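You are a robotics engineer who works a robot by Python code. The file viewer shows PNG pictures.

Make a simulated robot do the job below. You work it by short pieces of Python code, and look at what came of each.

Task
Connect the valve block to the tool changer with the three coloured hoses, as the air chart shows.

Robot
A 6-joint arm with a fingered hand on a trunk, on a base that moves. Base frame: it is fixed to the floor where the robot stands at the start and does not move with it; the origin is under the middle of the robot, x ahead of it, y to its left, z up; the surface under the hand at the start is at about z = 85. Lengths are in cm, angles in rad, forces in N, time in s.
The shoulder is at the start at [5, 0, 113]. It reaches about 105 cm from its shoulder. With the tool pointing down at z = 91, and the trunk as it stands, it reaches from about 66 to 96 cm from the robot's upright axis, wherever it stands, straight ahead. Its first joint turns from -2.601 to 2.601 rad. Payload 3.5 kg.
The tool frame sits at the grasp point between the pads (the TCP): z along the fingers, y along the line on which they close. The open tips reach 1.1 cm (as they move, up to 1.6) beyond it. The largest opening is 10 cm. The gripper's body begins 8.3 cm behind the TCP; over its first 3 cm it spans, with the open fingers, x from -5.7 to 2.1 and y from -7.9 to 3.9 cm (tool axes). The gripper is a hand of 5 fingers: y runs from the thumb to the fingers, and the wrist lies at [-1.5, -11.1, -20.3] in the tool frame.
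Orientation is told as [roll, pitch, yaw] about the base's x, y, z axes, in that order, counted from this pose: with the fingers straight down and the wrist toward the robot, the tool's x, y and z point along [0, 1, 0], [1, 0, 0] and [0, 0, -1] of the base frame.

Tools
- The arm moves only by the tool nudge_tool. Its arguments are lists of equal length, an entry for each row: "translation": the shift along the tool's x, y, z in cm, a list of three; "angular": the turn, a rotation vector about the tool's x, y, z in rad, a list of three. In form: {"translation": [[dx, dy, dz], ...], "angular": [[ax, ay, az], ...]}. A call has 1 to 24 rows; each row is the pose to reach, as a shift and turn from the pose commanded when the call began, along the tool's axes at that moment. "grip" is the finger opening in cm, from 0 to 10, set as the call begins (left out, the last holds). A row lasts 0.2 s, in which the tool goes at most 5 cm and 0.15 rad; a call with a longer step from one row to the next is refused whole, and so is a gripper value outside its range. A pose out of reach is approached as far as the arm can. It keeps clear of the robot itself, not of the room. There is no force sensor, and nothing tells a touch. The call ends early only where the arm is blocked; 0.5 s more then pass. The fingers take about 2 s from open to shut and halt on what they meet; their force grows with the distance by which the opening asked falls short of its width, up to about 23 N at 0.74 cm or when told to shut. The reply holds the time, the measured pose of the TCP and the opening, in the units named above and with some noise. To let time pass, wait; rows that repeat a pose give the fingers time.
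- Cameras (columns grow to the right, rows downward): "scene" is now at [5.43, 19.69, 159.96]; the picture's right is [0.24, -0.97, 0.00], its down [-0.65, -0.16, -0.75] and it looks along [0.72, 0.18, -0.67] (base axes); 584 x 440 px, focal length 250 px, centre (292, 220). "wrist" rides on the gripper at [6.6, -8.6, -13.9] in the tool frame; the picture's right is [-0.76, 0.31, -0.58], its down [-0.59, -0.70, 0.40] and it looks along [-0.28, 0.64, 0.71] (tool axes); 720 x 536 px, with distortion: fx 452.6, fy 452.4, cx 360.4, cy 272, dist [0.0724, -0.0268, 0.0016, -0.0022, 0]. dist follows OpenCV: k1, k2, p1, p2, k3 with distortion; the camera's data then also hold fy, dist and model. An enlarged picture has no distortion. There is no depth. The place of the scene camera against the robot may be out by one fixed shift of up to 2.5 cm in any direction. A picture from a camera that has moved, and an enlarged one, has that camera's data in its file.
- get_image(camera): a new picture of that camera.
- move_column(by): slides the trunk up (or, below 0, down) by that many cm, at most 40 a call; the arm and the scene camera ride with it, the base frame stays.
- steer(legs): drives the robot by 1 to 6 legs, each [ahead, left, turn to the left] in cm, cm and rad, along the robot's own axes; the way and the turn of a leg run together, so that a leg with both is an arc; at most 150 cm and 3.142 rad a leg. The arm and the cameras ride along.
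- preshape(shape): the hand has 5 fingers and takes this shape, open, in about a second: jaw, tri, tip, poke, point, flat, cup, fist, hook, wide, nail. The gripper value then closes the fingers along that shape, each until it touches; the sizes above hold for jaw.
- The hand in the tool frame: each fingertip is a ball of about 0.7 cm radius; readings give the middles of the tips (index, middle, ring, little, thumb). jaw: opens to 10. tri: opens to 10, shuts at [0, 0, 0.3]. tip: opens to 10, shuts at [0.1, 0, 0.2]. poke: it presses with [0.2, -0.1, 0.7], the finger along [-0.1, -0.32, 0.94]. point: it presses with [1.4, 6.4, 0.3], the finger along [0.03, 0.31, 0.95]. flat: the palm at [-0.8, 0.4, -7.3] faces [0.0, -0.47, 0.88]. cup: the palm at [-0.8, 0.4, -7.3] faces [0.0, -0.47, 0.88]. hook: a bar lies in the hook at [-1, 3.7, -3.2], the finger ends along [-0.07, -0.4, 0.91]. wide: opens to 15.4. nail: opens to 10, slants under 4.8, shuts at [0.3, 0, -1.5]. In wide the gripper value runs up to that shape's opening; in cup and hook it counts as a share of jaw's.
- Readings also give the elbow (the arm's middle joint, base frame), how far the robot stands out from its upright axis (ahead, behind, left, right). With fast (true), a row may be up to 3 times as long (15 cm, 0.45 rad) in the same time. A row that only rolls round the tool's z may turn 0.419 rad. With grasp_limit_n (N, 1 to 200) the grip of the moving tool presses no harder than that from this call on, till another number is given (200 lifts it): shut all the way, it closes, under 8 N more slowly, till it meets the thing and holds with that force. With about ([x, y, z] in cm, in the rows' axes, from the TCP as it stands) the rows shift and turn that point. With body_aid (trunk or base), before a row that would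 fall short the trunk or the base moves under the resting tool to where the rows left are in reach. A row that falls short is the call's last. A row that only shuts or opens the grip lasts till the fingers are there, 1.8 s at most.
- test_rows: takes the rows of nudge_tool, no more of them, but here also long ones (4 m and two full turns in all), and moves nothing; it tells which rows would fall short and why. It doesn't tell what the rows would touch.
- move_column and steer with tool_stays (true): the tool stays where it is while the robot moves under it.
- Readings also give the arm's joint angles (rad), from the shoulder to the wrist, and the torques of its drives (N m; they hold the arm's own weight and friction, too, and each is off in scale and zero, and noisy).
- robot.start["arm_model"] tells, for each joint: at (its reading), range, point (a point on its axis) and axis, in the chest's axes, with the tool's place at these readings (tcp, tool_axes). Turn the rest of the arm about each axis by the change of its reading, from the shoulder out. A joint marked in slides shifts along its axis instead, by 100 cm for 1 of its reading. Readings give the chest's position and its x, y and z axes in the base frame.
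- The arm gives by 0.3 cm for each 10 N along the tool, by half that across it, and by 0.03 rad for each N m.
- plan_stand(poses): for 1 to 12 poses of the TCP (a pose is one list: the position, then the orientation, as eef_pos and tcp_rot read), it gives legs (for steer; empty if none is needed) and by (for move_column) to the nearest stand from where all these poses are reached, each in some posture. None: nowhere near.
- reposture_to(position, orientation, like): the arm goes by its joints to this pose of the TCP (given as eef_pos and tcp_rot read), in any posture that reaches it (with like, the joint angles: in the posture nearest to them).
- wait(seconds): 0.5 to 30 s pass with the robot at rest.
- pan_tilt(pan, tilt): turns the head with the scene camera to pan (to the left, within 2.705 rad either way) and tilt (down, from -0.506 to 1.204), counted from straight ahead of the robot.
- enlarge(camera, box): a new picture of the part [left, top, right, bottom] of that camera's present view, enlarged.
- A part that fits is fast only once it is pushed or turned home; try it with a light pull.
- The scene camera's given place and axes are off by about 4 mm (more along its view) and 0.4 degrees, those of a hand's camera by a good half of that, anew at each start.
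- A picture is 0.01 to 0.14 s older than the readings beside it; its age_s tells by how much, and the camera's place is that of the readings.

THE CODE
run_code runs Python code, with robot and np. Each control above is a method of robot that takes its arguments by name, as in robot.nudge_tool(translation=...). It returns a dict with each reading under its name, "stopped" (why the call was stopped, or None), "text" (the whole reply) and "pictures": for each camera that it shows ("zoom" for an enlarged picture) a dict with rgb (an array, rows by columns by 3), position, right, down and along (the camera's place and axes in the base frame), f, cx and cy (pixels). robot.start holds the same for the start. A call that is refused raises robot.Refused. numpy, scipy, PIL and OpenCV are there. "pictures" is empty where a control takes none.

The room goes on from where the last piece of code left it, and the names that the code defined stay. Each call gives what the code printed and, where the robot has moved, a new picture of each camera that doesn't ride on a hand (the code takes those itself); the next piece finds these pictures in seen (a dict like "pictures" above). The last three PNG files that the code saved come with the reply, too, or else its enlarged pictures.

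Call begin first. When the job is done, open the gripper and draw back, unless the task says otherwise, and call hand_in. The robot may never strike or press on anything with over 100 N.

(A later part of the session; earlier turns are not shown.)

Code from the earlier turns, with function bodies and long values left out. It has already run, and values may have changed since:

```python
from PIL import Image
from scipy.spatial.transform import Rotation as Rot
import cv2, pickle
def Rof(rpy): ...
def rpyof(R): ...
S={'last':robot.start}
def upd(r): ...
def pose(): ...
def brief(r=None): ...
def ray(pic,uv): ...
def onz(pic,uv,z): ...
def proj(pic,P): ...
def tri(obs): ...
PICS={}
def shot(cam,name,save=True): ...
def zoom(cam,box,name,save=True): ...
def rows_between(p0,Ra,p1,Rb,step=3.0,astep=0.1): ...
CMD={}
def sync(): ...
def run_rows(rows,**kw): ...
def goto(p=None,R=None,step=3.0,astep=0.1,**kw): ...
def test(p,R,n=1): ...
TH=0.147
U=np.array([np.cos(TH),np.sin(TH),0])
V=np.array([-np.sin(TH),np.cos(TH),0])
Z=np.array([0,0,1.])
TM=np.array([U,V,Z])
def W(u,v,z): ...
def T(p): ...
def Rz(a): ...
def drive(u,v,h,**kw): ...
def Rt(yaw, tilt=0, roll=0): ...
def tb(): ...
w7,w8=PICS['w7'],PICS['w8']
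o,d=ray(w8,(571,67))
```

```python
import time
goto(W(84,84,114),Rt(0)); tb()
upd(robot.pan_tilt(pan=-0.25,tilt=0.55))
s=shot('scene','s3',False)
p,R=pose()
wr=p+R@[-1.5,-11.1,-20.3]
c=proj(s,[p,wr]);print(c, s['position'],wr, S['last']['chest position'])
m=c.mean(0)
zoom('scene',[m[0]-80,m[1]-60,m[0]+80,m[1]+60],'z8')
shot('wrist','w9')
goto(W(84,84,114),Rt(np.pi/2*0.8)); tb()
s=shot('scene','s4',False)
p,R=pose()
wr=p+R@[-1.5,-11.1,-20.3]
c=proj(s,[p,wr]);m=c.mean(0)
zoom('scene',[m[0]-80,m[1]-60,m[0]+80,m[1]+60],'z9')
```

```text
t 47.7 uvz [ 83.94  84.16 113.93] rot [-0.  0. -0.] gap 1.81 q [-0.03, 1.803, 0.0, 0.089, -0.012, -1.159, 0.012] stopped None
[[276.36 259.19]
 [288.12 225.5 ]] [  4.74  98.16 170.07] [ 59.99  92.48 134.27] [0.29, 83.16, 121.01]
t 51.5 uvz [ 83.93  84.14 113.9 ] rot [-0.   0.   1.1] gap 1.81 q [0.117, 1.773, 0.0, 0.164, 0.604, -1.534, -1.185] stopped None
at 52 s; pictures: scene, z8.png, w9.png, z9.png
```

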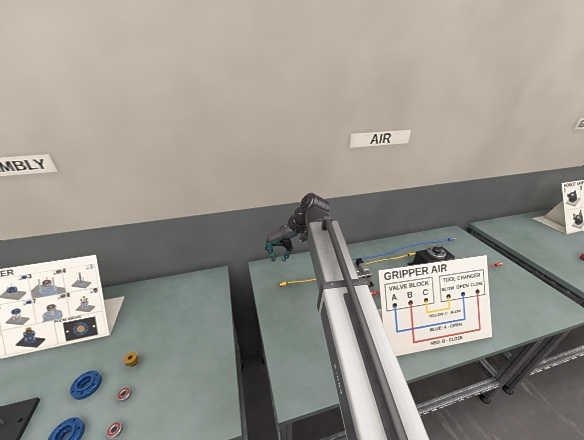

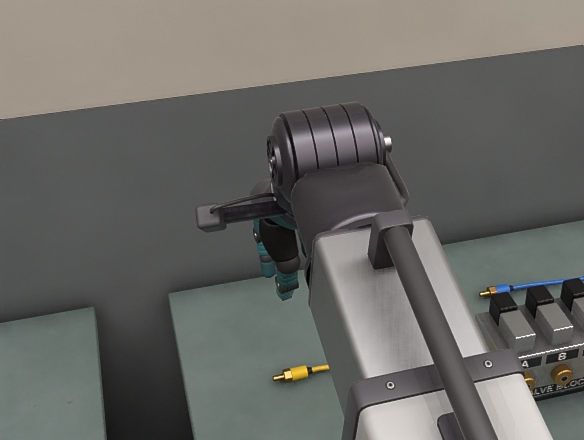

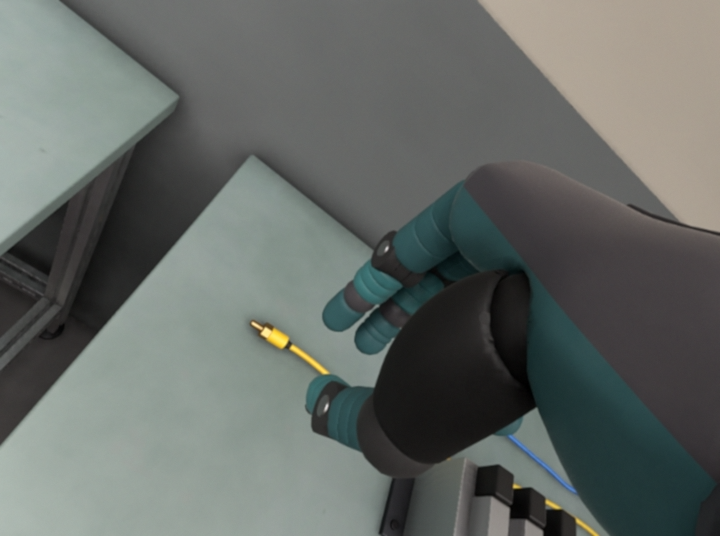

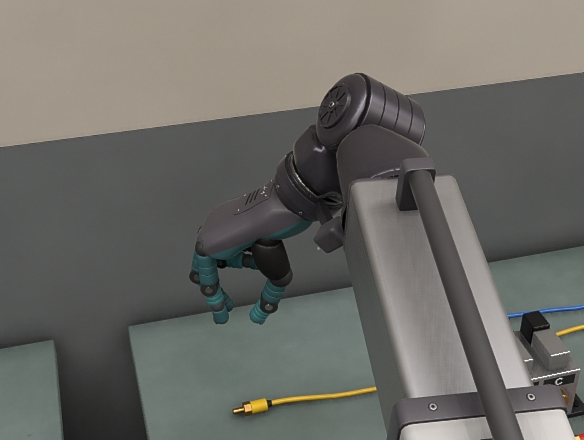

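```python
from scipy.spatial import cKDTree
def quad(a,b,c,d,n=45):
    a,b,c,d=map(np.array,(a,b,c,d)); s=np.linspace(0,1,n)[:,None,None]; t=np.linspace(0,1,n)[None,:,None]
    return ((a*(1-s)+b*s)*(1-t)+(d*(1-s)+c*s)*t).reshape(-1,3)
def boxpts(lo,hi,h=0.5):
    g=np.stack(np.meshgrid(*[np.linspace(l,u,int((u-l)/h)+2) for l,u in zip(lo,hi)],indexing='ij'),-1).reshape(-1,3); return g
OBS={'chart':np.vstack([quad((56.6,53.5,84.5),(54.1,10.5,84.5),(68.9,10.5,111.6),(72.1,53.3,111.6),70),
   quad((58,44,84.5),(74,44,84.5),(68.5,44,106),(68.5,44,106)),quad((56,18,84.5),(72,18,84.5),(66.5,18,106),(66.5,18,106)),
   quad((56.6,53,84.8),(54.1,10,84.8),(72.3,10,84.8),(75.7,53,84.8))]),
 'valve':np.vstack([boxpts((87.6,42.8,84.5),(96,58.6,93)),boxpts((88,44,93),(96,57.5,96))]),
 'changer':np.vstack([boxpts((87.6,-2,84.5),(96,14,93)),boxpts((88,2,93),(96,10,96))])}
KD={k:cKDTree(v) for k,v in OBS.items()}
def seg(a,b,ra,rb,n=12):
    a,b=np.array(a,float),np.array(b,float); return [(a+(b-a)*t,ra+(rb-ra)*t) for t in np.linspace(0,1,n)]
def hand_spheres(g=3):
    h=g/2+0.7
    L={'wrist':seg((-1.5,-11.1,-20.3),(-1.5,-7,-15),4.9,3.8,5),
     'palm':seg((-1.6,-7,-15),(-1.7,-1.5,-9.5),3.8,3.9,5)+seg((0.6,1.5,-8),(-4.3,1.5,-8),1.7,1.6,5)+seg((-2.4,-1.6,-4.2),(-4.3,1.5,-4.8),1.2,1.3,4),
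     'fing':seg((0.9,h,0.35),(0.8,h+1.5,-4),0.75,1.05,5)+seg((-0.9,h,0.35),(-1,h+1.5,-4),0.75,1.05,5)+seg((0.8,h+1.5,-4),(0.6,2,-8),1.05,1.3,4),
     'thumb':seg((0.1,-h,0.3),(0.3,-h-2.2,-3),0.75,1.2,5)+seg((0.3,-h-2.2,-3),(0,-5.5,-8.5),1.4,2.2,5),
     'cam':seg((6.9,-9.2,-14.6),(1,-8,-16),1.8,1.2,5)}
    return L
def shoulder(base=None,zc=None):
    if base is None:
        x,y,hd=S['last']['robot x, y, heading']; b=T([x,y,0]); base=(b[0],b[1],hd-TH)
    zc=zc or S['last']['chest position'][2]
    return np.array([base[0]+5.06*np.cos(base[2]),base[1]+5.06*np.sin(base[2]),zc])
def clear(puvz,R,base=None,zc=None,g=3,full=False):
    Rm=TM@R; out={}
    parts={k:[(np.array(puvz)+Rm@c,r) for c,r in v] for k,v in hand_spheres(g).items()}
    wr=np.array(puvz)+Rm@[-1.5,-11.1,-20.3]; sh=shoulder(base,zc); L=np.linalg.norm(wr-sh)
    parts['boom']=seg(wr,sh,5.2,6.0,60)
    for k,v in parts.items():
        C=np.array([c for c,r in v]); r=np.array([r for c,r in v])
        for o,kd in KD.items(): out[k+'-'+o]=float((kd.query(C)[0]-r).min())
        if k not in('fing','thumb'): out[k+'-table']=float((C[:,2]-r-84.5).min())
    srt=sorted(out.items(),key=lambda x:x[1])
    return ('L=%.1f '%L)+' '.join('%s %.1f'%x for x in srt[:4]) if not full else (L,out)
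for base in [(16,82,0),(16,95,0),(16,105,0)]:
    print(base)
    print(' C',clear((82,45.9,89.3),Rt(-np.pi/2),base,121))
    print(' C roll',clear((82,45.9,89.3),Rt(-np.pi/2,0,0.2),base,121))
    print(' C roll-',clear((82,45.9,89.3),Rt(-np.pi/2,0,-0.2),base,121))
    print(' red fork',clear((83,44.2,85.7),Rt(-np.pi/2),base,121,6))
    print(' blue',clear((106.3,48.5,85.7),Rt(-0.35),base,110))
```

```text
(16, 82, 0)
 C L=65.5 boom-chart 1.4 fing-valve 3.8 thumb-valve 3.8 palm-valve 3.9
 C roll L=66.9 boom-chart -1.9 wrist-chart 3.5 fing-valve 3.9 palm-valve 3.9
 C roll- L=64.6 thumb-valve 3.7 fing-valve 3.8 palm-valve 3.9 cam-valve 4.0
 red fork L=67.8 boom-chart 1.0 palm-valve 2.4 cam-valve 2.5 thumb-valve 2.5
 blue L=80.6 palm-valve 1.7 wrist-valve 1.9 boom-chart 2.1 thumb-valve 2.9
(16, 95, 0)
 C L=71.5 boom-chart 2.5 fing-valve 3.8 thumb-valve 3.8 palm-valve 3.9
 C roll L=73.6 boom-chart -0.8 wrist-chart 3.5 fing-valve 3.9 palm-valve 3.9
 C roll- L=70.0 thumb-valve 3.7 fing-valve 3.8 palm-valve 3.9 cam-valve 4.0
 red fork L=73.9 palm-valve 2.4 boom-chart 2.4 cam-valve 2.5 thumb-valve 2.5
 blue L=86.5 palm-valve 1.7 wrist-valve 1.9 thumb-valve 2.9 cam-valve 4.1
(16, 105, 0)
 C L=77.2 boom-chart 3.0 fing-valve 3.8 thumb-valve 3.8 palm-valve 3.9
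 C roll L=79.7 boom-chart -0.1 wrist-chart 3.5 fing-valve 3.9 palm-valve 3.9
 C roll- L=75.4 thumb-valve 3.7 fing-valve 3.8 palm-valve 3.9 cam-valve 4.0
 red fork L=79.7 palm-valve 2.4 cam-valve 2.5 thumb-valve 2.5 fing-valve 2.8
 blue L=92.0 palm-valve 1.7 wrist-valve 1.9 thumb-valve 2.9 cam-valve 4.1
at 52 s; pictures: none, as the robot has not moved
```

```python
def safe_goto(puvz,R,g=3,minc=2.0,**kw):
    rows=rows_between(CMD['p'],CMD['R'],W(*puvz),R,kw.pop('step',3.0),kw.pop('astep',0.1))
    worst=(99,None)
    for p,Rr in rows:
        L,o=clear(T(p),Rr,g=g,full=True); k=min(o,key=o.get)
        if o[k]<worst[0]: worst=(round(o[k],1),k)
        if L>80.8 or L<48.5: raise Exception('reach %.1f at %s'%(L,T(p)))
    if worst[0]<minc: raise Exception('clearance %s'%(worst,))
    r=run_rows(rows,**kw); return worst
def zoom_at(cam,P,half,name,save=True):
    s=robot.get_image(camera=cam)['pictures'][cam]; PICS[name+'_full']=s
    c=proj(s,P)[0]; H,Wd=s['rgb'].shape[:2]; hy=half*H/Wd
    cx=np.clip(c[0],half,Wd-half); cy=np.clip(c[1],hy,H-hy)
    return zoom(cam,[round(cx-half),round(cy-hy),round(cx+half),round(cy+hy)],name,save)
upd(robot.pan_tilt(pan=-0.45,tilt=0.8))
print(safe_goto((84,80,112),Rt(0)))
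print(safe_goto((76,66,104),Rt(-0.9))); tb()
zoom_at('wrist',W(86.2,50.8,89),110,'v1'); Image.fromarray(PICS['v1_full']['rgb']).save('v1f.png')
```

```text
(24.1, 'boom-chart')
(7.4, 'palm-chart')
t 58.1 uvz [ 73.18  67.6  103.7 ] rot [ 0.   -0.   -1.06] gap 1.81 q [0.094, 1.628, 0.0, 0.012, -0.541, -1.258, 1.021] stopped None
at 58 s; pictures: scene, v1.png, v1f.png
```

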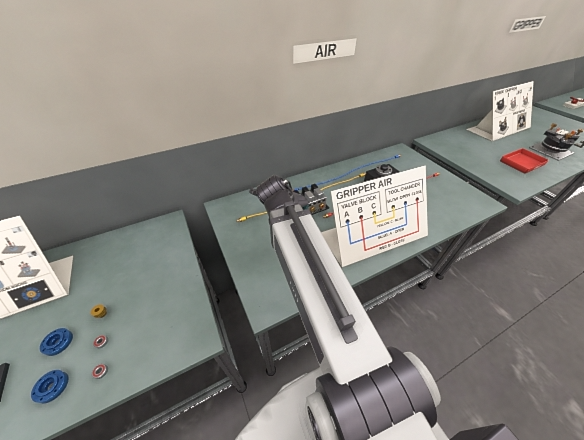

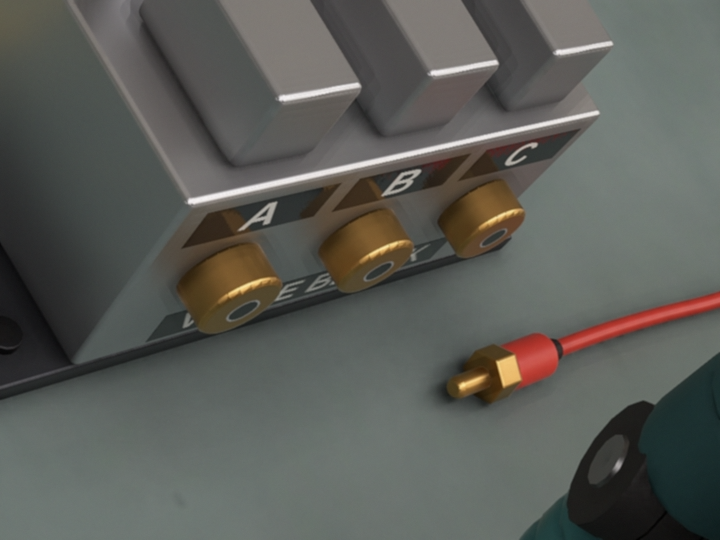

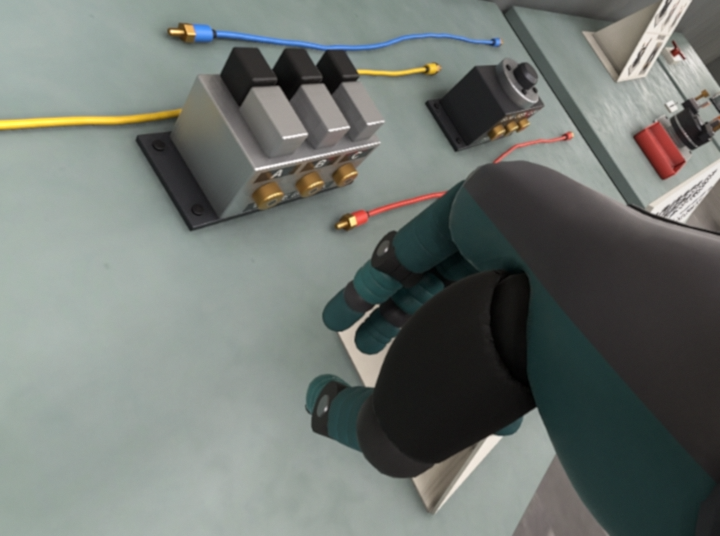

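```python
class Short(Exception): pass
def run_rows(rows,tol=0.6,**kw):
    r=None
    for k in range(0,len(rows),24):
        ch=rows[k:k+24]
        p0,Ra=CMD['p'],CMD['R']
        Tt=[(Ra.T@(p-p0)).tolist() for p,R in ch]
        A=[Rot.from_matrix(Ra.T@R).as_rotvec().tolist() for p,R in ch]
        r=upd(robot.nudge_tool(translation=Tt,angular=A,**kw))
        CMD['p'],CMD['R']=ch[-1]
        p,R=pose(); dp=np.linalg.norm(p-CMD['p']); da=Rot.from_matrix(R.T@CMD['R']).magnitude()
        if r['stopped'] or dp>tol or da>0.04:
            print('OFF',round(dp,2),round(da,3),r['text']); sync(); raise Short(str(r['stopped']))
    return r
sync()
print(safe_goto((78,64,101),Rt(-0.6))); tb()
zoom_at('wrist',W(86.2,50.8,89),130,'v2')
print(safe_goto((80,60,112),Rt(-0.2))); tb()
zoom_at('wrist',W(86.2,50.8,89),110,'v3'); Image.fromarray(PICS['v3_full']['rgb']).save('v3f.png')
```

```text
(6.6, 'palm-chart')
t 59.5 uvz [ 78.05  64.1  101.21] rot [-0.   -0.   -0.59] gap 1.81 q [0.234, 1.576, 0.0, 0.042, -0.251, -0.974, 0.417] stopped None
(6.1, 'palm-chart')
t 60.8 uvz [ 80.04  60.25 112.14] rot [ 0.   0.  -0.2] gap 1.81 q [0.375, 1.77, 0.0, 0.087, 0.134, -1.138, -0.211] stopped None
at 61 s; pictures: scene, v2.png, v3.png, v3f.png
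```

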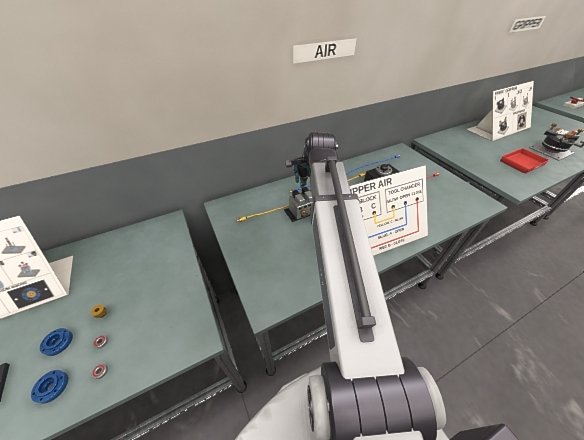

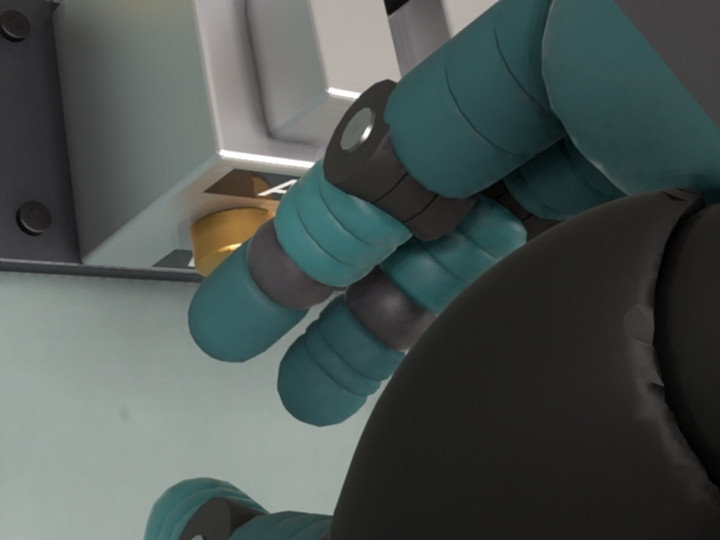

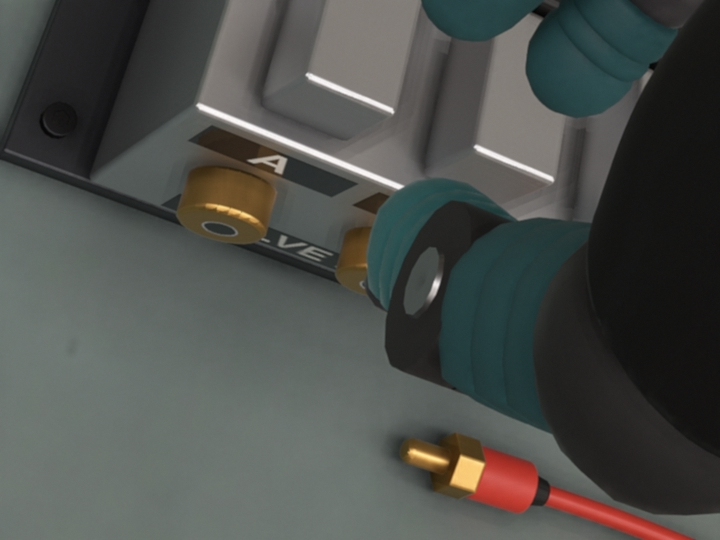

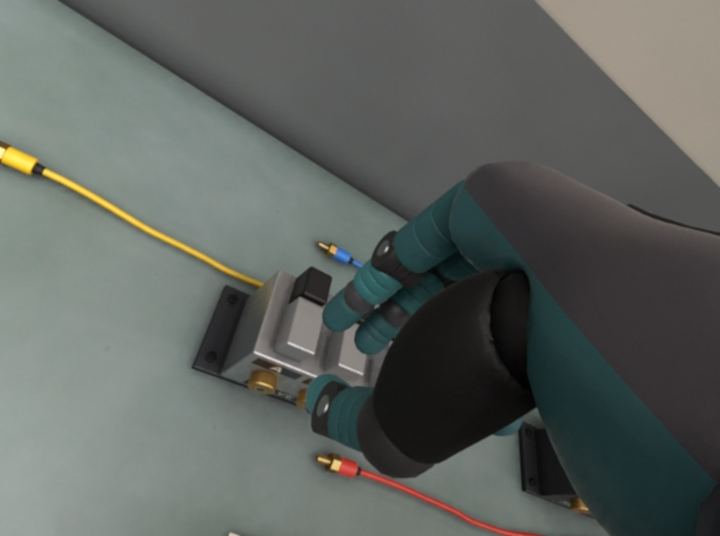

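```python
CAMP=np.array([6.6,-8.6,-13.9]); 
p,R=pose(); s=shot('wrist','tmp',False)
CAMP=R.T@(s['position']-p); CAMR=R.T@np.array([s['right'],s['down'],s['along']]).T
print(CAMP,CAMR)
WK={k:s[k] for k in('f','fy','cx','cy','dist')}
def virt(puvz,R):
    p=W(*puvz); M=R@CAMR
    return dict(WK,position=p+R@CAMP,right=M[:,0],down=M[:,1],along=M[:,2])
HM=np.zeros((536,720),np.uint8)
cv2.fillPoly(HM,[np.array([(300,400),(315,372),(320,310),(345,280),(400,215),(470,165),(520,155),(720,225),(720,536),(380,536),(370,470),(310,430)])],1)
HM=cv2.dilate(HM,np.ones((31,31),np.uint8))
def visible(puvz,R,P,m=30):
    v=virt(puvz,R)
    if ((np.atleast_2d(P)-v['position'])@v['along']).min()<5: return False
    c=proj(v,P)
    return all(m<x<720-m and m<y<536-m and not HM[int(y),int(x)] for x,y in c)
PV=[W(86.2,v,89) for v in(55.4,50.8,45.9)]
for cand in [((80,50,118),Rt(0)),((82,52,116),Rt(-0.3)),((80,48,116),Rt(0.2)),((77,62,104),Rt(-1.0)),((81,55,104),Rt(-1.3)),((78,70,96),Rt(-1.2)),((82,50,110),Rt(-0.9)),((76,72,94),Rt(-1.1,0,-0.2)),((76,44,122),Rt(0.2)),((77,55,118),Rt(-0.6))]:
    print(cand[0],visible(*cand,PV),T(virt(*cand)['position']),clear(*cand))
```

```text
[  6.52  -8.55 -13.79] [[-0.76 -0.59 -0.28]
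 [ 0.31 -0.7   0.64]
 [-0.58  0.4   0.71]]
(80, 50, 118) True [ 71.45  56.52 131.79] L=63.7 thumb-chart 7.8 fing-chart 11.2 palm-chart 11.3 wrist-chart 17.6
(82, 52, 116) True [ 75.76  60.75 129.79] L=62.3 thumb-chart 7.9 palm-chart 10.5 fing-chart 11.8 wrist-chart 15.8
(80, 48, 116) True [ 70.33  52.69 129.79] L=65.9 thumb-chart 6.6 palm-chart 10.1 fing-chart 10.2 wrist-chart 15.7
(77, 62, 104) True [ 77.87  72.72 117.79] L=53.5 palm-chart 3.9 fing-chart 7.6 thumb-chart 11.3 fing-valve 11.5
(81, 55, 104) True [ 85.    64.98 117.79] L=61.4 palm-chart 3.6 thumb-chart 8.0 wrist-chart 8.5 fing-valve 8.7
(78, 70, 96) True [ 80.98  80.33 109.79] L=55.2 fing-valve 11.8 palm-chart 13.3 palm-table 14.5 palm-valve 14.8
(82, 50, 110) True [ 81.79  60.75 123.79] L=62.0 thumb-chart 6.1 palm-chart 6.5 wrist-chart 10.4 fing-chart 10.4
(76, 72, 94) True [ 76.77  84.86 105.81] L=51.2 palm-table 12.1 fing-valve 14.5 palm-chart 15.9 fing-chart 17.6
(76, 44, 122) True [ 66.33  48.69 135.79] L=66.9 thumb-chart 9.6 fing-chart 11.2 palm-chart 13.9 wrist-chart 21.7
(77, 55, 118) True [ 73.63  65.21 131.79] L=56.8 thumb-chart 6.7 fing-chart 7.9 palm-chart 9.6 wrist-chart 18.1
at 61 s; pictures: none, as the robot has not moved
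```

```python
print(safe_goto((82,58,120),Rt(0)))
print(safe_goto((80,48,116),Rt(0.2))); tb()
zoom_at('wrist',W(85.5,50,88),85,'v4')
print(safe_goto((83,50,111),Rt(-0.9))); tb()
zoom_at('wrist',W(85.5,50,88),100,'v5')
print(safe_goto((83,66,107),Rt(-1.1)))
print(safe_goto((76,72,94),Rt(-1.1,0,-0.2))); tb()
zoom_at('wrist',W(85.5,50,88),70,'v6')
```

```text
(8.6, 'thumb-chart')
(6.6, 'thumb-chart')
t 63.2 uvz [ 80.31  47.91 116.01] rot [0.01 0.   0.2 ] gap 1.81 q [0.611, 1.801, 0.0, 0.183, 0.473, -1.36, -0.822] stopped None
(6.0, 'thumb-chart')
t 65.8 uvz [ 83.16  50.22 111.15] rot [ 0.  -0.  -0.9] gap 1.81 q [0.382, 1.735, 0.0, 0.152, -0.318, -1.169, 0.541] stopped None
(7.2, 'palm-chart')
(10.9, 'palm-chart')
t 69.1 uvz [76.19 72.14 94.08] rot [ 0.01 -0.2  -1.09] gap 1.81 q [-0.07, 1.386, 0.0, 0.033, -0.853, -1.129, 1.429] stopped None
at 69 s; pictures: scene, v4.png, v5.png, v6.png
```

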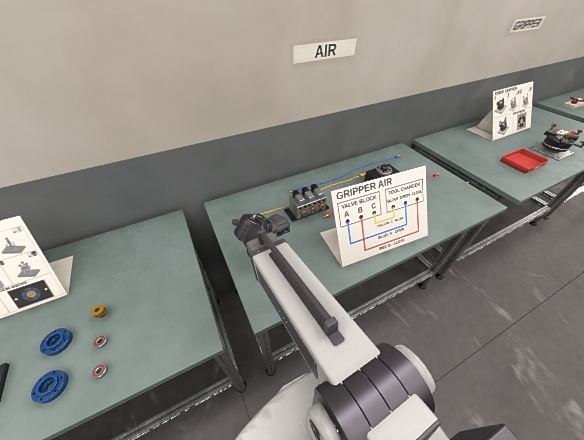

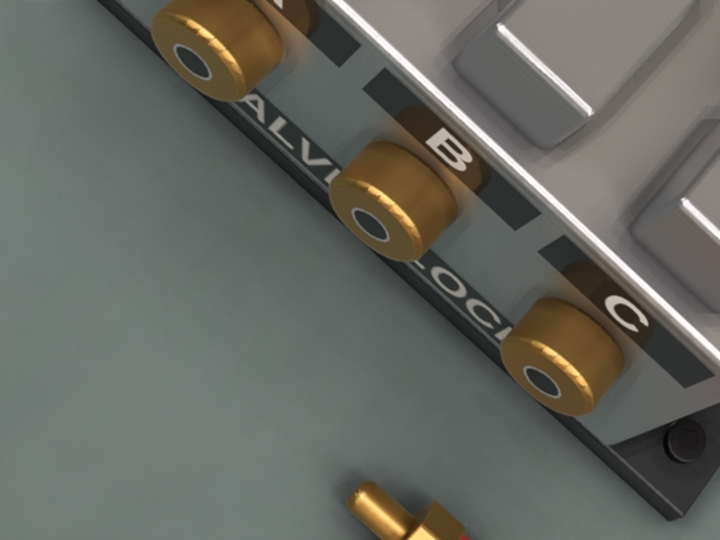

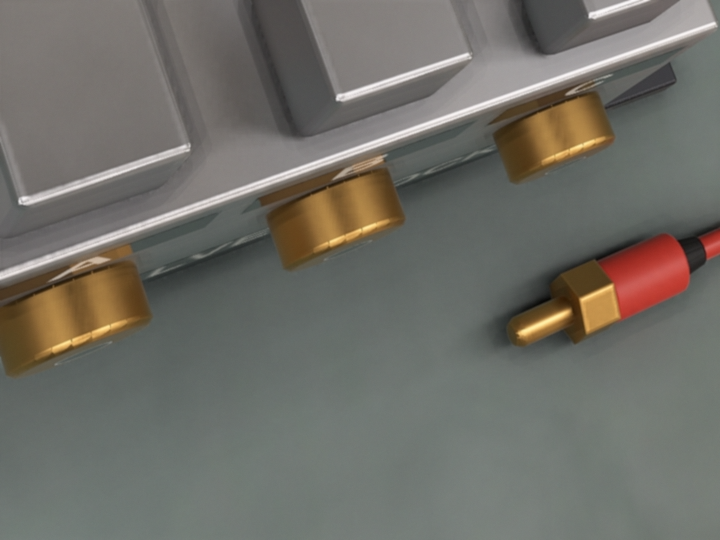

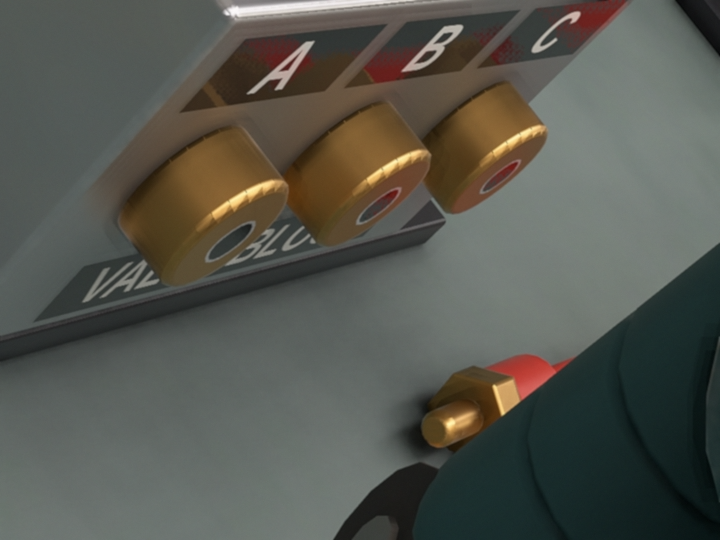

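```python
P=PICS
obs={'A':[('v1',(243,310)),('v3',(220,228.5)),('v4',(192,62)),('v5',(84,354)),('v6',(229,242.5))],
'B':[('v1',(379,271)),('v4',(371,224)),('v5',(350,250)),('v6',(380,205))],
'C':[('v1',(494,238)),('v4',(542,382)),('v5',(566,166)),('v6',(501,177))],
'rtip':[('v1',(452,389)),('v3',(403,451)),('v4',(354,492)),('v5',(512,335)),('v6',(434,431))],
'rboot':[('v1',(560,347)),('v3',(548,493)),('v5',(700,251))],
'topA':[('v1',(188,203)),('v2',(220,153)),('v3',(198,106)),('v6',(228,10))],
'valveA':[('v1',(279,100)),('v2',(327,93)),('v3',(308,76)),('v5',(21,201))],
'screw':[('v2',(33,217)),('v3',(57,119))],
'spot':[('v1',(180,500)),('v2',(124,412)),('v3',(72,347))]}
G={}
for k,o in obs.items():
    X,e=tri([(P[n],uv) for n,uv in o]); G[k]=T(X); print(k,T(X),e)
print({k:v for k,v in P['v6'].items() if k!='rgb'})
```

```text
A [85.86 55.21 89.27] [0.03, 0.13, 0.09, 0.09, 0.07]
B [85.88 50.45 89.29] [0.02, 0.07, 0.11, 0.04]
C [85.9  45.66 89.27] [0.01, 0.05, 0.09, 0.04]
rtip [83.04 46.58 85.5 ] [0.06, 0.11, 0.07, 0.07, 0.05]
rboot [83.02 41.63 85.86] [0.06, 0.13, 0.07]
topA [87.35 57.79 92.69] [0.07, 0.1, 0.08, 0.05]
valveA [87.89 56.33 95.29] [0.02, 0.11, 0.12, 0.09]
screw [88.69 59.12 85.18] [0.06, 0.06]
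spot [83.22 56.43 84.39] [0.07, 0.1, 0.03]
{'position': array([ 63.57,  95.6 , 105.93]), 'right': array([-0.51, -0.59,  0.62]), 'down': array([-0.83,  0.15, -0.53]), 'along': array([ 0.22, -0.79, -0.57]), 'f': 2331.4, 'cx': 248.7, 'cy': 678.1, 'age_s': 0.034}
at 69 s; pictures: none, as the robot has not moved
```

```python
v=P['v5']
def onzT(pic,uv,z): return T(onz(pic,uv,z))
for n,a,b in [('nipple w',(536,305),(548,336)),('body w',(640,245),(662,302)),('boot w',(688,238),(698,268))]:
    print(n,np.linalg.norm(onzT(v,a,85.5)-onzT(v,b,85.5)))
v=P['v3']
for n,a,b in [('nipple w',(428,442),(420,467)),('body w',(510,452),(497,508))]:
    print(n,np.linalg.norm(onzT(v,a,85.5)-onzT(v,b,85.5)))
v=P['v4']
print('hole',np.linalg.norm(onzT(v,(354,209),89.28)-onzT(v,(388,239),89.28)),'port',np.linalg.norm(onzT(v,(333,185),89.28)-onzT(v,(418,259),89.28)))
# top view of yellow plug
print(safe_goto((86,76,100),Rt(-0.3)))
print(safe_goto((96,78,95),Rt(0))); tb()
zoom_at('wrist',W(98.6,80,85.4),70,'y1'); Image.fromarray(PICS['y1_full']['rgb']).save('y1f.png')
```

```text
nipple w 0.7588043721750364
body w 1.4640894425179225
boot w 0.7714224491993011
nipple w 0.7390600501049436
body w 1.644277860673886
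hole 0.9172757189866829 port 2.28375233390367
(12.8, 'palm-table')
(13.5, 'palm-table')
t 72.6 uvz [96.13 78.12 95.06] rot [ 0.  0. -0.] gap 1.81 q [0.066, 1.485, 0.0, 0.201, 0.07, -0.848, -0.11] stopped None
at 73 s; pictures: scene, y1.png, y1f.png
```

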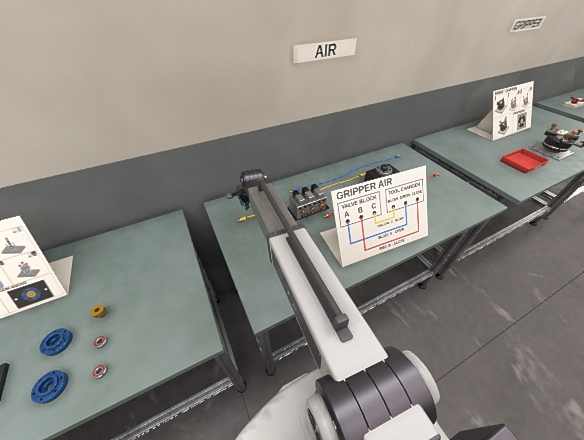

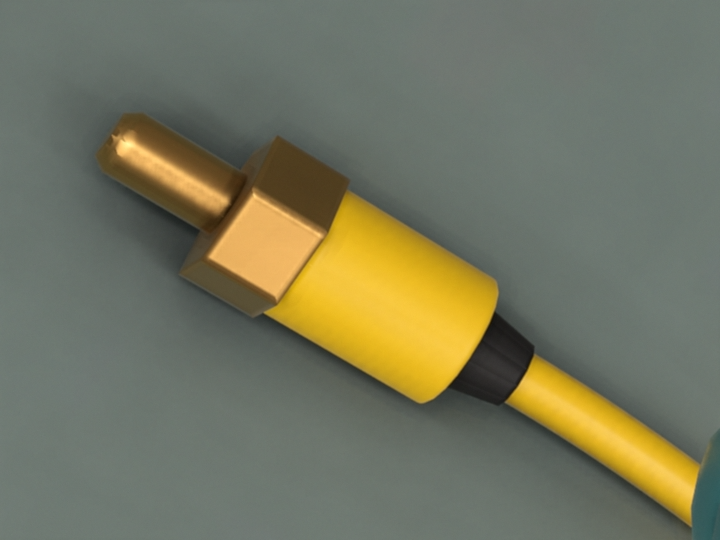

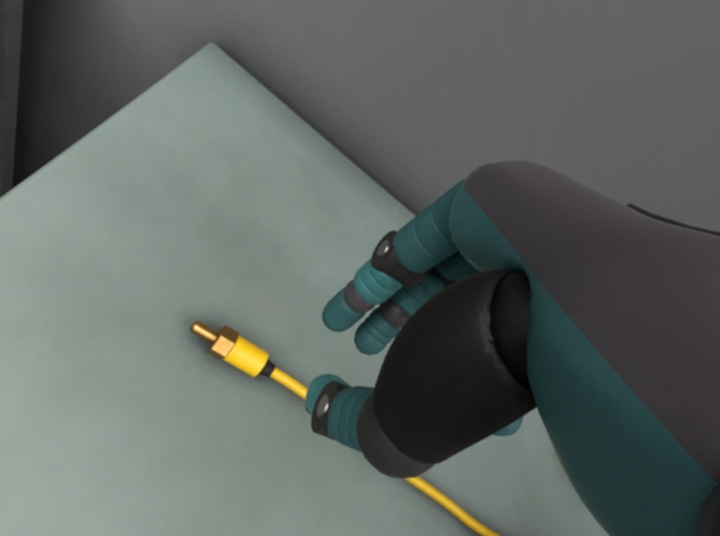

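```python
print(safe_goto((96,81,93),Rt(-0.9)))
zoom_at('wrist',W(98.6,80,85.4),70,'y2')
print(safe_goto((97,76,93),Rt(0.6)))
zoom_at('wrist',W(98.6,80,85.4),70,'y3')
from scipy.optimize import least_squares
from scipy.ndimage import map_coordinates, gaussian_filter
DIM=dict(Ln=1.5,rn=0.37,Lh=0.9,Rh=1.0,Lb=1.9,rb=0.85,Lt=0.6,rt0=0.52,rt1=0.38,rr=0.22)
def frame(a):
    a=a/np.linalg.norm(a); e1=np.cross([0,0,1.],a); e1/=np.linalg.norm(e1); return a,e1,np.cross(a,e1)
def ring(O,F,s,r,n=36,ph=0):
    t=np.arange(n)*2*np.pi/n+ph; return O-F[0]*s+r*(np.cos(t)[:,None]*F[1]+np.sin(t)[:,None]*F[2])
def plug_parts(O,a,ph,D):
    F=frame(a); s1=D['Ln'];s2=s1+D['Lh'];s3=s2+D['Lb'];s4=s3+D['Lt'];rr=D['rr'];rn=D['rn']
    return {'nip':np.vstack([ring(O,F,0,rn-rr),ring(O,F,rr*0.3,rn-rr*0.3),ring(O,F,rr,rn),ring(O,F,s1,rn)]),
      'hex':np.vstack([ring(O,F,s1,D['Rh'],6,ph),ring(O,F,s2,D['Rh'],6,ph)]),
      'body':np.vstack([ring(O,F,s2,D['rb']),ring(O,F,s3-0.08,D['rb']),ring(O,F,s3,D['rb']-0.08)]),
      'boot':np.vstack([ring(O,F,s3,D['rt0']),ring(O,F,s4,D['rt1'])])}
def pj(pic,Pw):
    Q=Pw-pic['position']; z=Q@pic['along']
    return np.stack([pic['cx']+pic['f']*(Q@pic['right'])/z,pic['cy']+pic['f']*(Q@pic['down'])/z],1)
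def hull(c):
    idx=cv2.convexHull(c.astype(np.float32),returnPoints=False)[:,0]; h=c[idx]
    x,y=h[:,0],h[:,1]
    if (x*np.roll(y,-1)-np.roll(x,-1)*y).sum()<0: h=h[::-1]
    return h
def sdist(h,q):
    e=np.roll(h,-1,0)-h; L=np.linalg.norm(e,axis=1); ok=L>1e-6; n=np.stack([e[ok,1],-e[ok,0]],1)/L[ok,None]
    return (((q[:,None]-h[ok][None])*n[None]).sum(2)).max(1)
def samples(h,ds=5):
    e=np.roll(h,-1,0)-h; L=np.linalg.norm(e,axis=1); cum=np.r_[0,np.cumsum(L)]; t=np.arange(0,cum[-1],ds); i=np.searchsorted(cum,t,side='right')-1
    d=e[i]/L[i,None]; return h[i]+d*(t-cum[i])[:,None],np.stack([d[:,1],-d[:,0]],1)
def labimg(pic):
    if 'lab' not in pic:
        l=cv2.cvtColor(pic['rgb'].astype(np.float32)/255,cv2.COLOR_RGB2Lab); l[...,0]*=0.5
        pic['lab']=np.stack([gaussian_filter(l[...,i],1.0) for i in range(3)],-1)
    return pic['lab']
def find_edges(pic,H,rng,mask=None,use=None,thr=1.2):
    lab=labimg(pic); out={}; hh,ww=lab.shape[:2]
    for k,h in H.items():
        if use and k not in use: continue
        q,n=samples(h); ok=(q[:,0]>5)&(q[:,0]<ww-5)&(q[:,1]>5)&(q[:,1]<hh-5)
        for k2,h2 in H.items():
            if k2!=k: ok&=sdist(h2,q)>3
        q,n=q[ok],n[ok]
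        if mask is not None and len(q):
            ok=mask[q[:,1].astype(int),q[:,0].astype(int)]==0; q,n=q[ok],n[ok]
        if not len(q): continue
        t=np.arange(-rng,rng+.01,0.5); X=q[:,None]+t[None,:,None]*n[:,None]
        pr=np.stack([map_coordinates(lab[...,i],[X[...,1]-0.5,X[...,0]-0.5],order=1,mode='nearest') for i in range(3)],-1)
        g=np.linalg.norm(np.gradient(pr,0.5,axis=1),axis=2); gw=g*np.exp(-0.5*(t/rng)**2)[None]; j=gw.argmax(1); good=(g[np.arange(len(j)),j]>thr)&(j>0)&(j<len(t)-1)
        out[k]=(q+t[j][:,None]*n)[good]
    return out
def dirv(az,el): return W(np.cos(el)*np.cos(az),np.cos(el)*np.sin(az),np.sin(el))
def overlay(pic,H,E=None,name='ov',extra=None):
    im=pic['rgb'].copy()
    for h in H.values(): cv2.polylines(im,[np.round((h-0.5)*16).astype(np.int32)],True,(0,255,255),1,cv2.LINE_AA,4)
    for q in (E or {}).values():
        for x,y in q: cv2.circle(im,(int(x),int(y)),1,(255,0,255),-1)
    if extra is not None:
        for x,y in extra: cv2.drawMarker(im,(int(round(x)),int(round(y))),(0,255,0),cv2.MARKER_CROSS,12,1)
    if name: Image.fromarray(im).save(name+'.png')
    return im
P=PICS
```

```text
(11.5, 'palm-table')
(11.5, 'palm-table')
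at 79 s; pictures: scene, y2.png, y3.png
```

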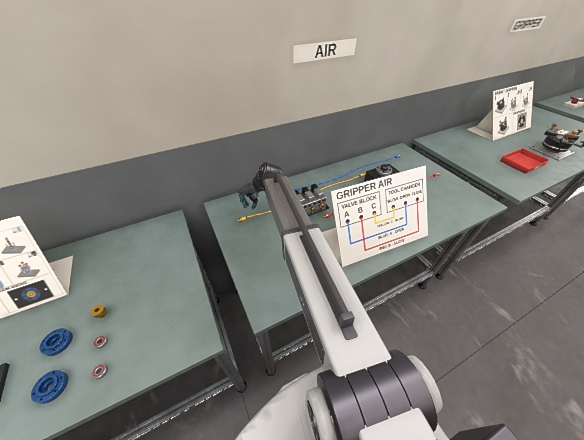

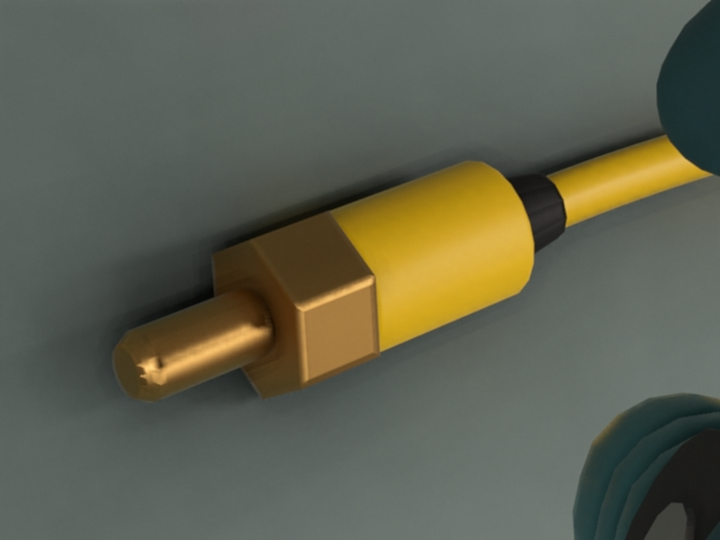

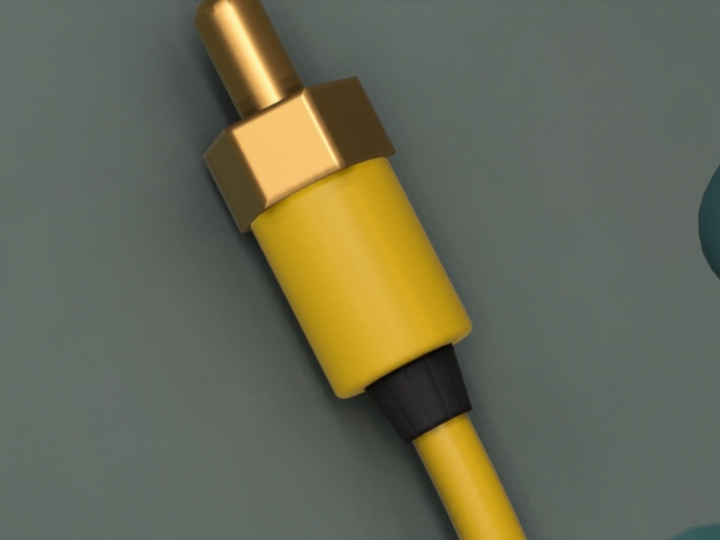

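```python
tipW,e=tri([(P['y1'],(108,141)),(P['y2'],(128,372))]); print(T(tipW),e)
bootW,e=tri([(P['y1'],(518,378)),(P['y2'],(552,203)),(P['y3'],(440,422))]); print(T(bootW),e,np.linalg.norm(tipW-bootW))
a=T(tipW-bootW); az=np.arctan2(a[1],a[0]); el=np.arcsin(a[2]/np.linalg.norm(a)); print(az,el)
names=['y1','y2','y3']; keys=['Ln','rn','Lh','Rh','Lb','rb','Lt','rt0','rt1']
def unpack(x):
    D=dict(DIM); D.update(zip(keys,x[6:15])); return D
def hulls(x,i):
    D=unpack(x); parts=plug_parts(W(*x[:3]),dirv(x[3],x[4]),x[5],D)
    return {k:hull(pj(P[names[i]],v)+x[15+2*i:17+2*i]) for k,v in parts.items()}
best=None
for ph0 in [0,0.26,0.52,0.78]:
    x=np.r_[T(tipW),az,el,ph0,[DIM[k] for k in keys],np.zeros(6)]
    for rng in [20,14,8,5,4]:
        E=[find_edges(P[n],hulls(x,i),rng) for i,n in enumerate(names)]
        def res(x):
            r=[]
            for i in range(3):
                H=hulls(x,i); r+= [sdist(H[k],q) for k,q in E[i].items() if len(q)]
            return np.concatenate(r+[x[15:]/6])
        so=least_squares(res,x,loss='soft_l1',f_scale=1.0,x_scale=np.r_[[.01]*15,[1]*6],diff_step=None,max_nfev=30); x=so.x
    sc=(np.abs(so.fun)<1).sum(); print(ph0,sc,len(so.fun),np.round(x,3).tolist())
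    if best is None or sc>best[0]: best=(sc,x,E)
_,x,E=best
for i,n in enumerate(names): overlay(P[n],hulls(x,i),E[i],'ov%d'%i)
```

```text
[98.29 82.85 85.64] [0.1, 0.1]
[98.35 78.11 86.13] [0.11, 0.16, 0.11] 4.76321184659898
1.5817886942276878 -0.10239411211923047
0 636 670 [98.349, 82.999, 85.638, 1.607, -0.005, 0.38, 1.406, 0.351, 0.888, 0.868, 1.988, 0.75, 0.668, 0.485, 0.368, 0.239, 7.917, 17.606, -8.621, -6.917, -14.488]
0.26 633 669 [98.356, 82.998, 85.639, 1.607, -0.004, 0.381, 1.406, 0.351, 0.887, 0.868, 1.99, 0.75, 0.669, 0.483, 0.369, -0.246, 8.479, 17.773, -7.852, -7.652, -14.37]
0.52 622 669 [98.389, 83.008, 85.636, 1.608, -0.003, 0.39, 1.408, 0.351, 0.887, 0.87, 1.992, 0.751, 0.67, 0.484, 0.368, -1.143, 11.459, 20.074, -4.897, -10.102, -12.913]
0.78 612 657 [98.369, 82.994, 85.614, 1.607, -0.004, 0.38, 1.408, 0.351, 0.984, 0.869, 1.896, 0.751, 0.67, 0.484, 0.369, -0.455, 8.491, 18.842, -7.109, -8.017, -15.483]
at 79 s; pictures: ov0.png, ov1.png, ov2.png
```

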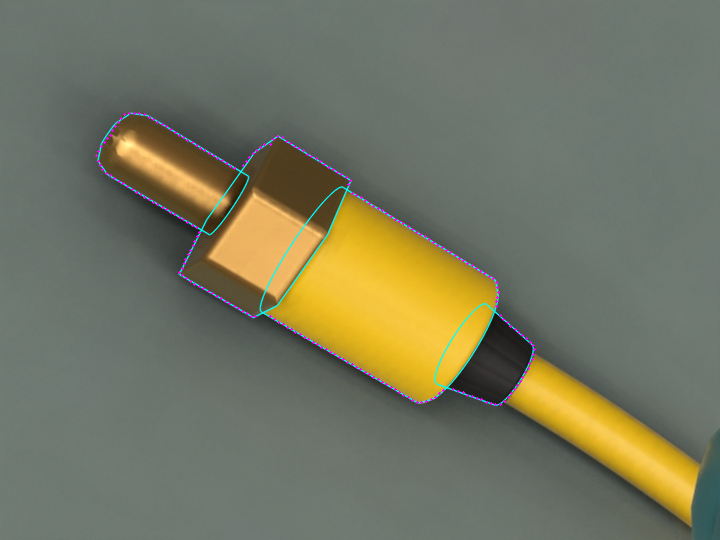

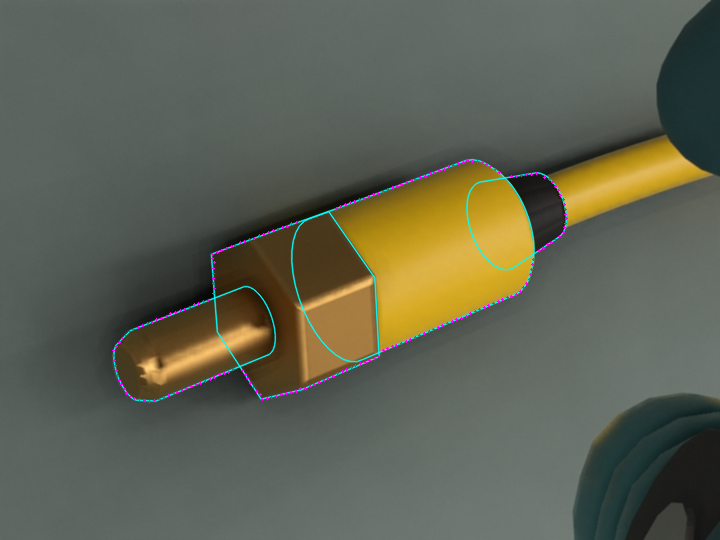

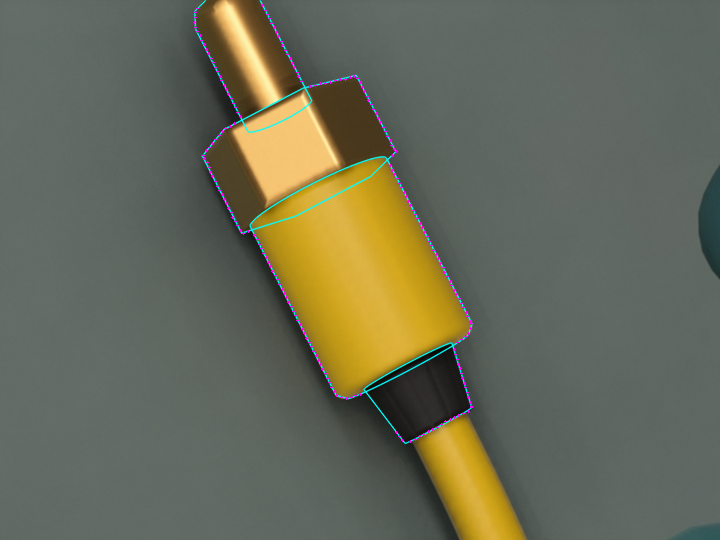

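```python
DIM.update(Ln=1.4,rn=0.35,Lh=0.89,Rh=0.866,Lb=1.99,rb=0.75,Lt=0.67,rt0=0.485,rt1=0.368)
YP=x.copy()
for i in range(4):
    r=robot.get_image(camera='wrist'); s=r['pictures']['wrist']; print(np.round(s['position'],3).tolist(),np.round(s['along'],4).tolist(),[k for k in r.keys()][:6],r.get('eef_pos'),r.get('tcp_rot'))
    r=upd(robot.wait(seconds=0.5)); print('   ',r['eef_pos'],r['tcp_rot'],r['chest position'],r['robot x, y, heading'])
# plug pseudo-observations
obs2={k:list(v) for k,v in obs.items() if k not in('rtip','rboot','spot')}
for nm,sv in [('yp0',0),('yp1',4.9)]:
    X=W(*x[:3])-dirv(x[3],x[4])*sv
    obs2[nm]=[(n,tuple(pj(P[n],X[None])[0]+x[15+2*i:17+2*i])) for i,n in enumerate(names)]
def corr(pic,c):
    M=np.array([pic['right'],pic['down'],pic['along']]).T
    M2=M@Rot.from_rotvec(c[3:6]).as_matrix(); q=dict(pic); q.update(position=pic['position']+M@c[:3],right=M2[:,0],down=M2[:,1],along=M2[:,2]); return q
def resc(c):
    r=[]
    for k,o in obs2.items():
        oo=[(corr(P[n],c),uv) for n,uv in o]; X,_=tri(oo)
        for pic,uv in oo:
            a,d=ray(pic,uv); r+=list(np.cross(X-a,d)/0.03)
    return np.r_[r,c[:3]/0.2,c[3:]/0.004]
so=least_squares(resc,np.zeros(6),x_scale=[.1]*3+[.002]*3); print(np.round(so.x,4).tolist(),np.sqrt((resc(np.zeros(6))[:-6]**2).mean())*.03,np.sqrt((so.fun[:-6]**2).mean())*.03)
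print(np.round(np.sqrt(np.diag(np.linalg.inv(so.jac.T@so.jac))),4).tolist())
for k,o in obs2.items():
    X,e=tri([(corr(P[n],so.x),uv) for n,uv in o]); print(k,T(X),e)
```

```text
[74.17, 88.71, 106.94] [0.6639, 0.2286, -0.712] ['stopped', 'text', 'taken', 'pictures'] None None
    [84.91, 89.59, 93.05] [0.001, -0.001, 0.746] [0.44, 83.17, 121.14] [0.37, 83.17, 0.129]
[74.16, 88.68, 106.92] [0.6635, 0.2296, -0.712] ['stopped', 'text', 'taken', 'pictures'] None None
    [84.91, 89.59, 93.05] [0.001, -0.001, 0.746] [0.44, 83.17, 121.14] [0.37, 83.17, 0.129]
[74.16, 88.69, 106.92] [0.6636, 0.2294, -0.712] ['stopped', 'text', 'taken', 'pictures'] None None
    [84.91, 89.59, 93.05] [0.001, -0.001, 0.746] [0.44, 83.17, 121.14] [0.37, 83.17, 0.129]
[74.16, 88.69, 106.92] [0.6636, 0.2294, -0.712] ['stopped', 'text', 'taken', 'pictures'] None None
    [84.91, 89.59, 93.05] [0.001, -0.001, 0.746] [0.44, 83.17, 121.14] [0.37, 83.17, 0.129]
[0.0284, 0.3566, 0.2847, 0.001, -0.0075, 0.0079] 0.047329793835089014 0.03143706142541333
[0.1064, 0.0875, 0.1215, 0.0018, 0.002, 0.0009]
A [85.75 55.29 88.88] [0.02, 0.11, 0.07, 0.0, 0.05]
B [85.77 50.52 88.87] [0.0, 0.04, 0.05, 0.02]
C [85.78 45.74 88.81] [0.02, 0.03, 0.03, 0.02]
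topA [87.18 57.84 92.34] [0.04, 0.07, 0.06, 0.04]
valveA [87.75 56.35 94.92] [0.02, 0.05, 0.11, 0.07]
screw [88.46 59.29 85.04] [0.05, 0.05]
yp0 [98.17 82.92 85.48] [0.08, 0.04, 0.05]
yp1 [98.31 78.06 85.51] [0.09, 0.05, 0.05]
at 81 s; pictures: scene
```

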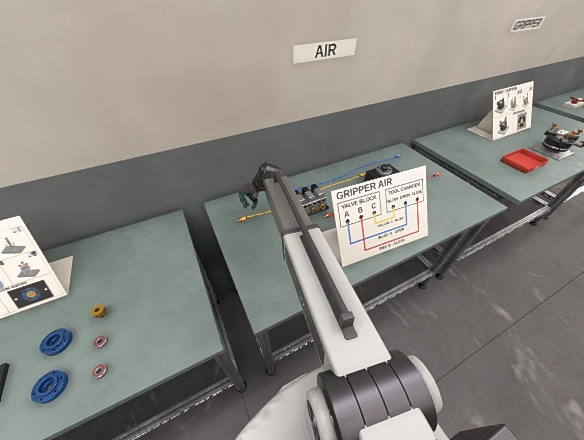

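```python
CC=so.x*0.7
for base in [(15,92,0),(15,100,0),(15,105,0)]:
  for zc in [105,113,121]:
    print(base,zc,' red fork',clear((83,44.2,86.2),Rt(-np.pi/2,0,0),base,zc,6))
for yaw in [-1.4,-1.2,-1.7]:
  for tilt in [0,0.1,-0.1]:
    print(yaw,tilt,clear((83,44.2,86.2),Rt(yaw,tilt,0),(15,100,0),121,6))
```

```text
(15, 92, 0) 105  red fork L=71.6 boom-chart 2.4 palm-valve 2.5 thumb-valve 2.5 fing-valve 2.9
(15, 92, 0) 113  red fork L=71.9 boom-chart 2.2 palm-valve 2.5 thumb-valve 2.5 fing-valve 2.9
(15, 92, 0) 121  red fork L=73.0 boom-chart 2.0 palm-valve 2.5 thumb-valve 2.5 fing-valve 2.9
(15, 100, 0) 105  red fork L=76.0 palm-valve 2.5 thumb-valve 2.5 fing-valve 2.9 cam-valve 3.0
(15, 100, 0) 113  red fork L=76.3 palm-valve 2.5 thumb-valve 2.5 boom-chart 2.9 fing-valve 2.9
(15, 100, 0) 121  red fork L=77.4 palm-valve 2.5 thumb-valve 2.5 boom-chart 2.7 fing-valve 2.9
(15, 105, 0) 105  red fork L=79.0 palm-valve 2.5 thumb-valve 2.5 fing-valve 2.9 cam-valve 3.0
(15, 105, 0) 113  red fork L=79.3 palm-valve 2.5 thumb-valve 2.5 fing-valve 2.9 cam-valve 3.0
(15, 105, 0) 121  red fork L=80.3 palm-valve 2.5 thumb-valve 2.5 fing-valve 2.9 cam-valve 3.0
-1.4 0 L=76.1 boom-chart 1.5 palm-valve 2.2 fing-valve 2.5 cam-valve 3.0
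-1.4 0.1 L=74.8 boom-chart 0.3 wrist-chart 2.7 fing-valve 2.9 palm-valve 3.0
-1.4 -0.1 L=77.5 palm-valve 1.5 fing-valve 1.8 cam-valve 2.2 boom-chart 2.7
-1.2 0 L=75.1 boom-chart -0.1 fing-valve 1.9 palm-valve 2.0 wrist-chart 2.4
-1.2 0.1 L=74.1 boom-chart -1.5 wrist-chart 0.9 fing-valve 2.2 palm-valve 2.7
-1.2 -0.1 L=76.1 fing-valve 1.2 palm-valve 1.3 boom-chart 1.3 cam-valve 2.3
-1.7 0 L=78.4 thumb-valve 1.8 palm-valve 2.5 cam-valve 3.0 fing-valve 3.2
-1.7 0.1 L=76.7 thumb-valve 2.4 boom-chart 2.8 palm-valve 3.4 cam-valve 3.6
-1.7 -0.1 L=80.2 thumb-valve 1.1 palm-valve 1.5 cam-valve 2.2 fing-valve 2.4
at 81 s; pictures: none, as the robot has not moved
```

```python
print(safe_goto((88,70,104),Rt(0)))
drive(15,101,0)
upd(robot.move_column(by=-9,tool_stays=True)); sync(); tb(); print(S['last']['chest position'])
upd(robot.pan_tilt(pan=-0.6,tilt=0.8))
print(safe_goto((84,70,102),Rt(-np.pi/2),grip=6.5)); tb()
shot('wrist','w10')
print(safe_goto((83,52,98),Rt(-np.pi/2),g=6.5)); tb()
shot('wrist','w11')
zoom_at('scene',W(78,52,100),80,'s5')
print(S['last']['fingertips'])
```

```text
(12.6, 'palm-valve')
base uv [ 14.99 101.17] h 0.006 stopped None
t 86.4 uvz [ 90.86  90.63 104.13] rot [-0.   -0.    0.02] gap 1.81 q [0.208, 1.77, 0.0, 0.141, 0.15, -1.138, -0.244] stopped None
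[0.0, 102.27, 112.2]
(11.4, 'fing-valve')
t 91.1 uvz [ 83.77  69.69 102.12] rot [ 0.01  0.   -1.57] gap 6.42 q [0.318, 1.724, 0.0, 0.183, -0.604, -1.51, 1.23] stopped None
(3.7, 'fing-valve')
t 93.1 uvz [83.07 51.82 97.98] rot [ 0.    0.01 -1.57] gap 6.42 q [0.56, 1.656, 0.0, 0.246, -0.55, -1.319, 1.061] stopped None
[[0.91, 3.95, 0.44], [-0.86, 3.94, 0.37], [-2.35, -1.7, -4.14], [-3.31, -1.61, -4.9], [-0.01, -3.93, 0.26]]
at 93 s; pictures: scene, w10.png, w11.png, s5.png
```

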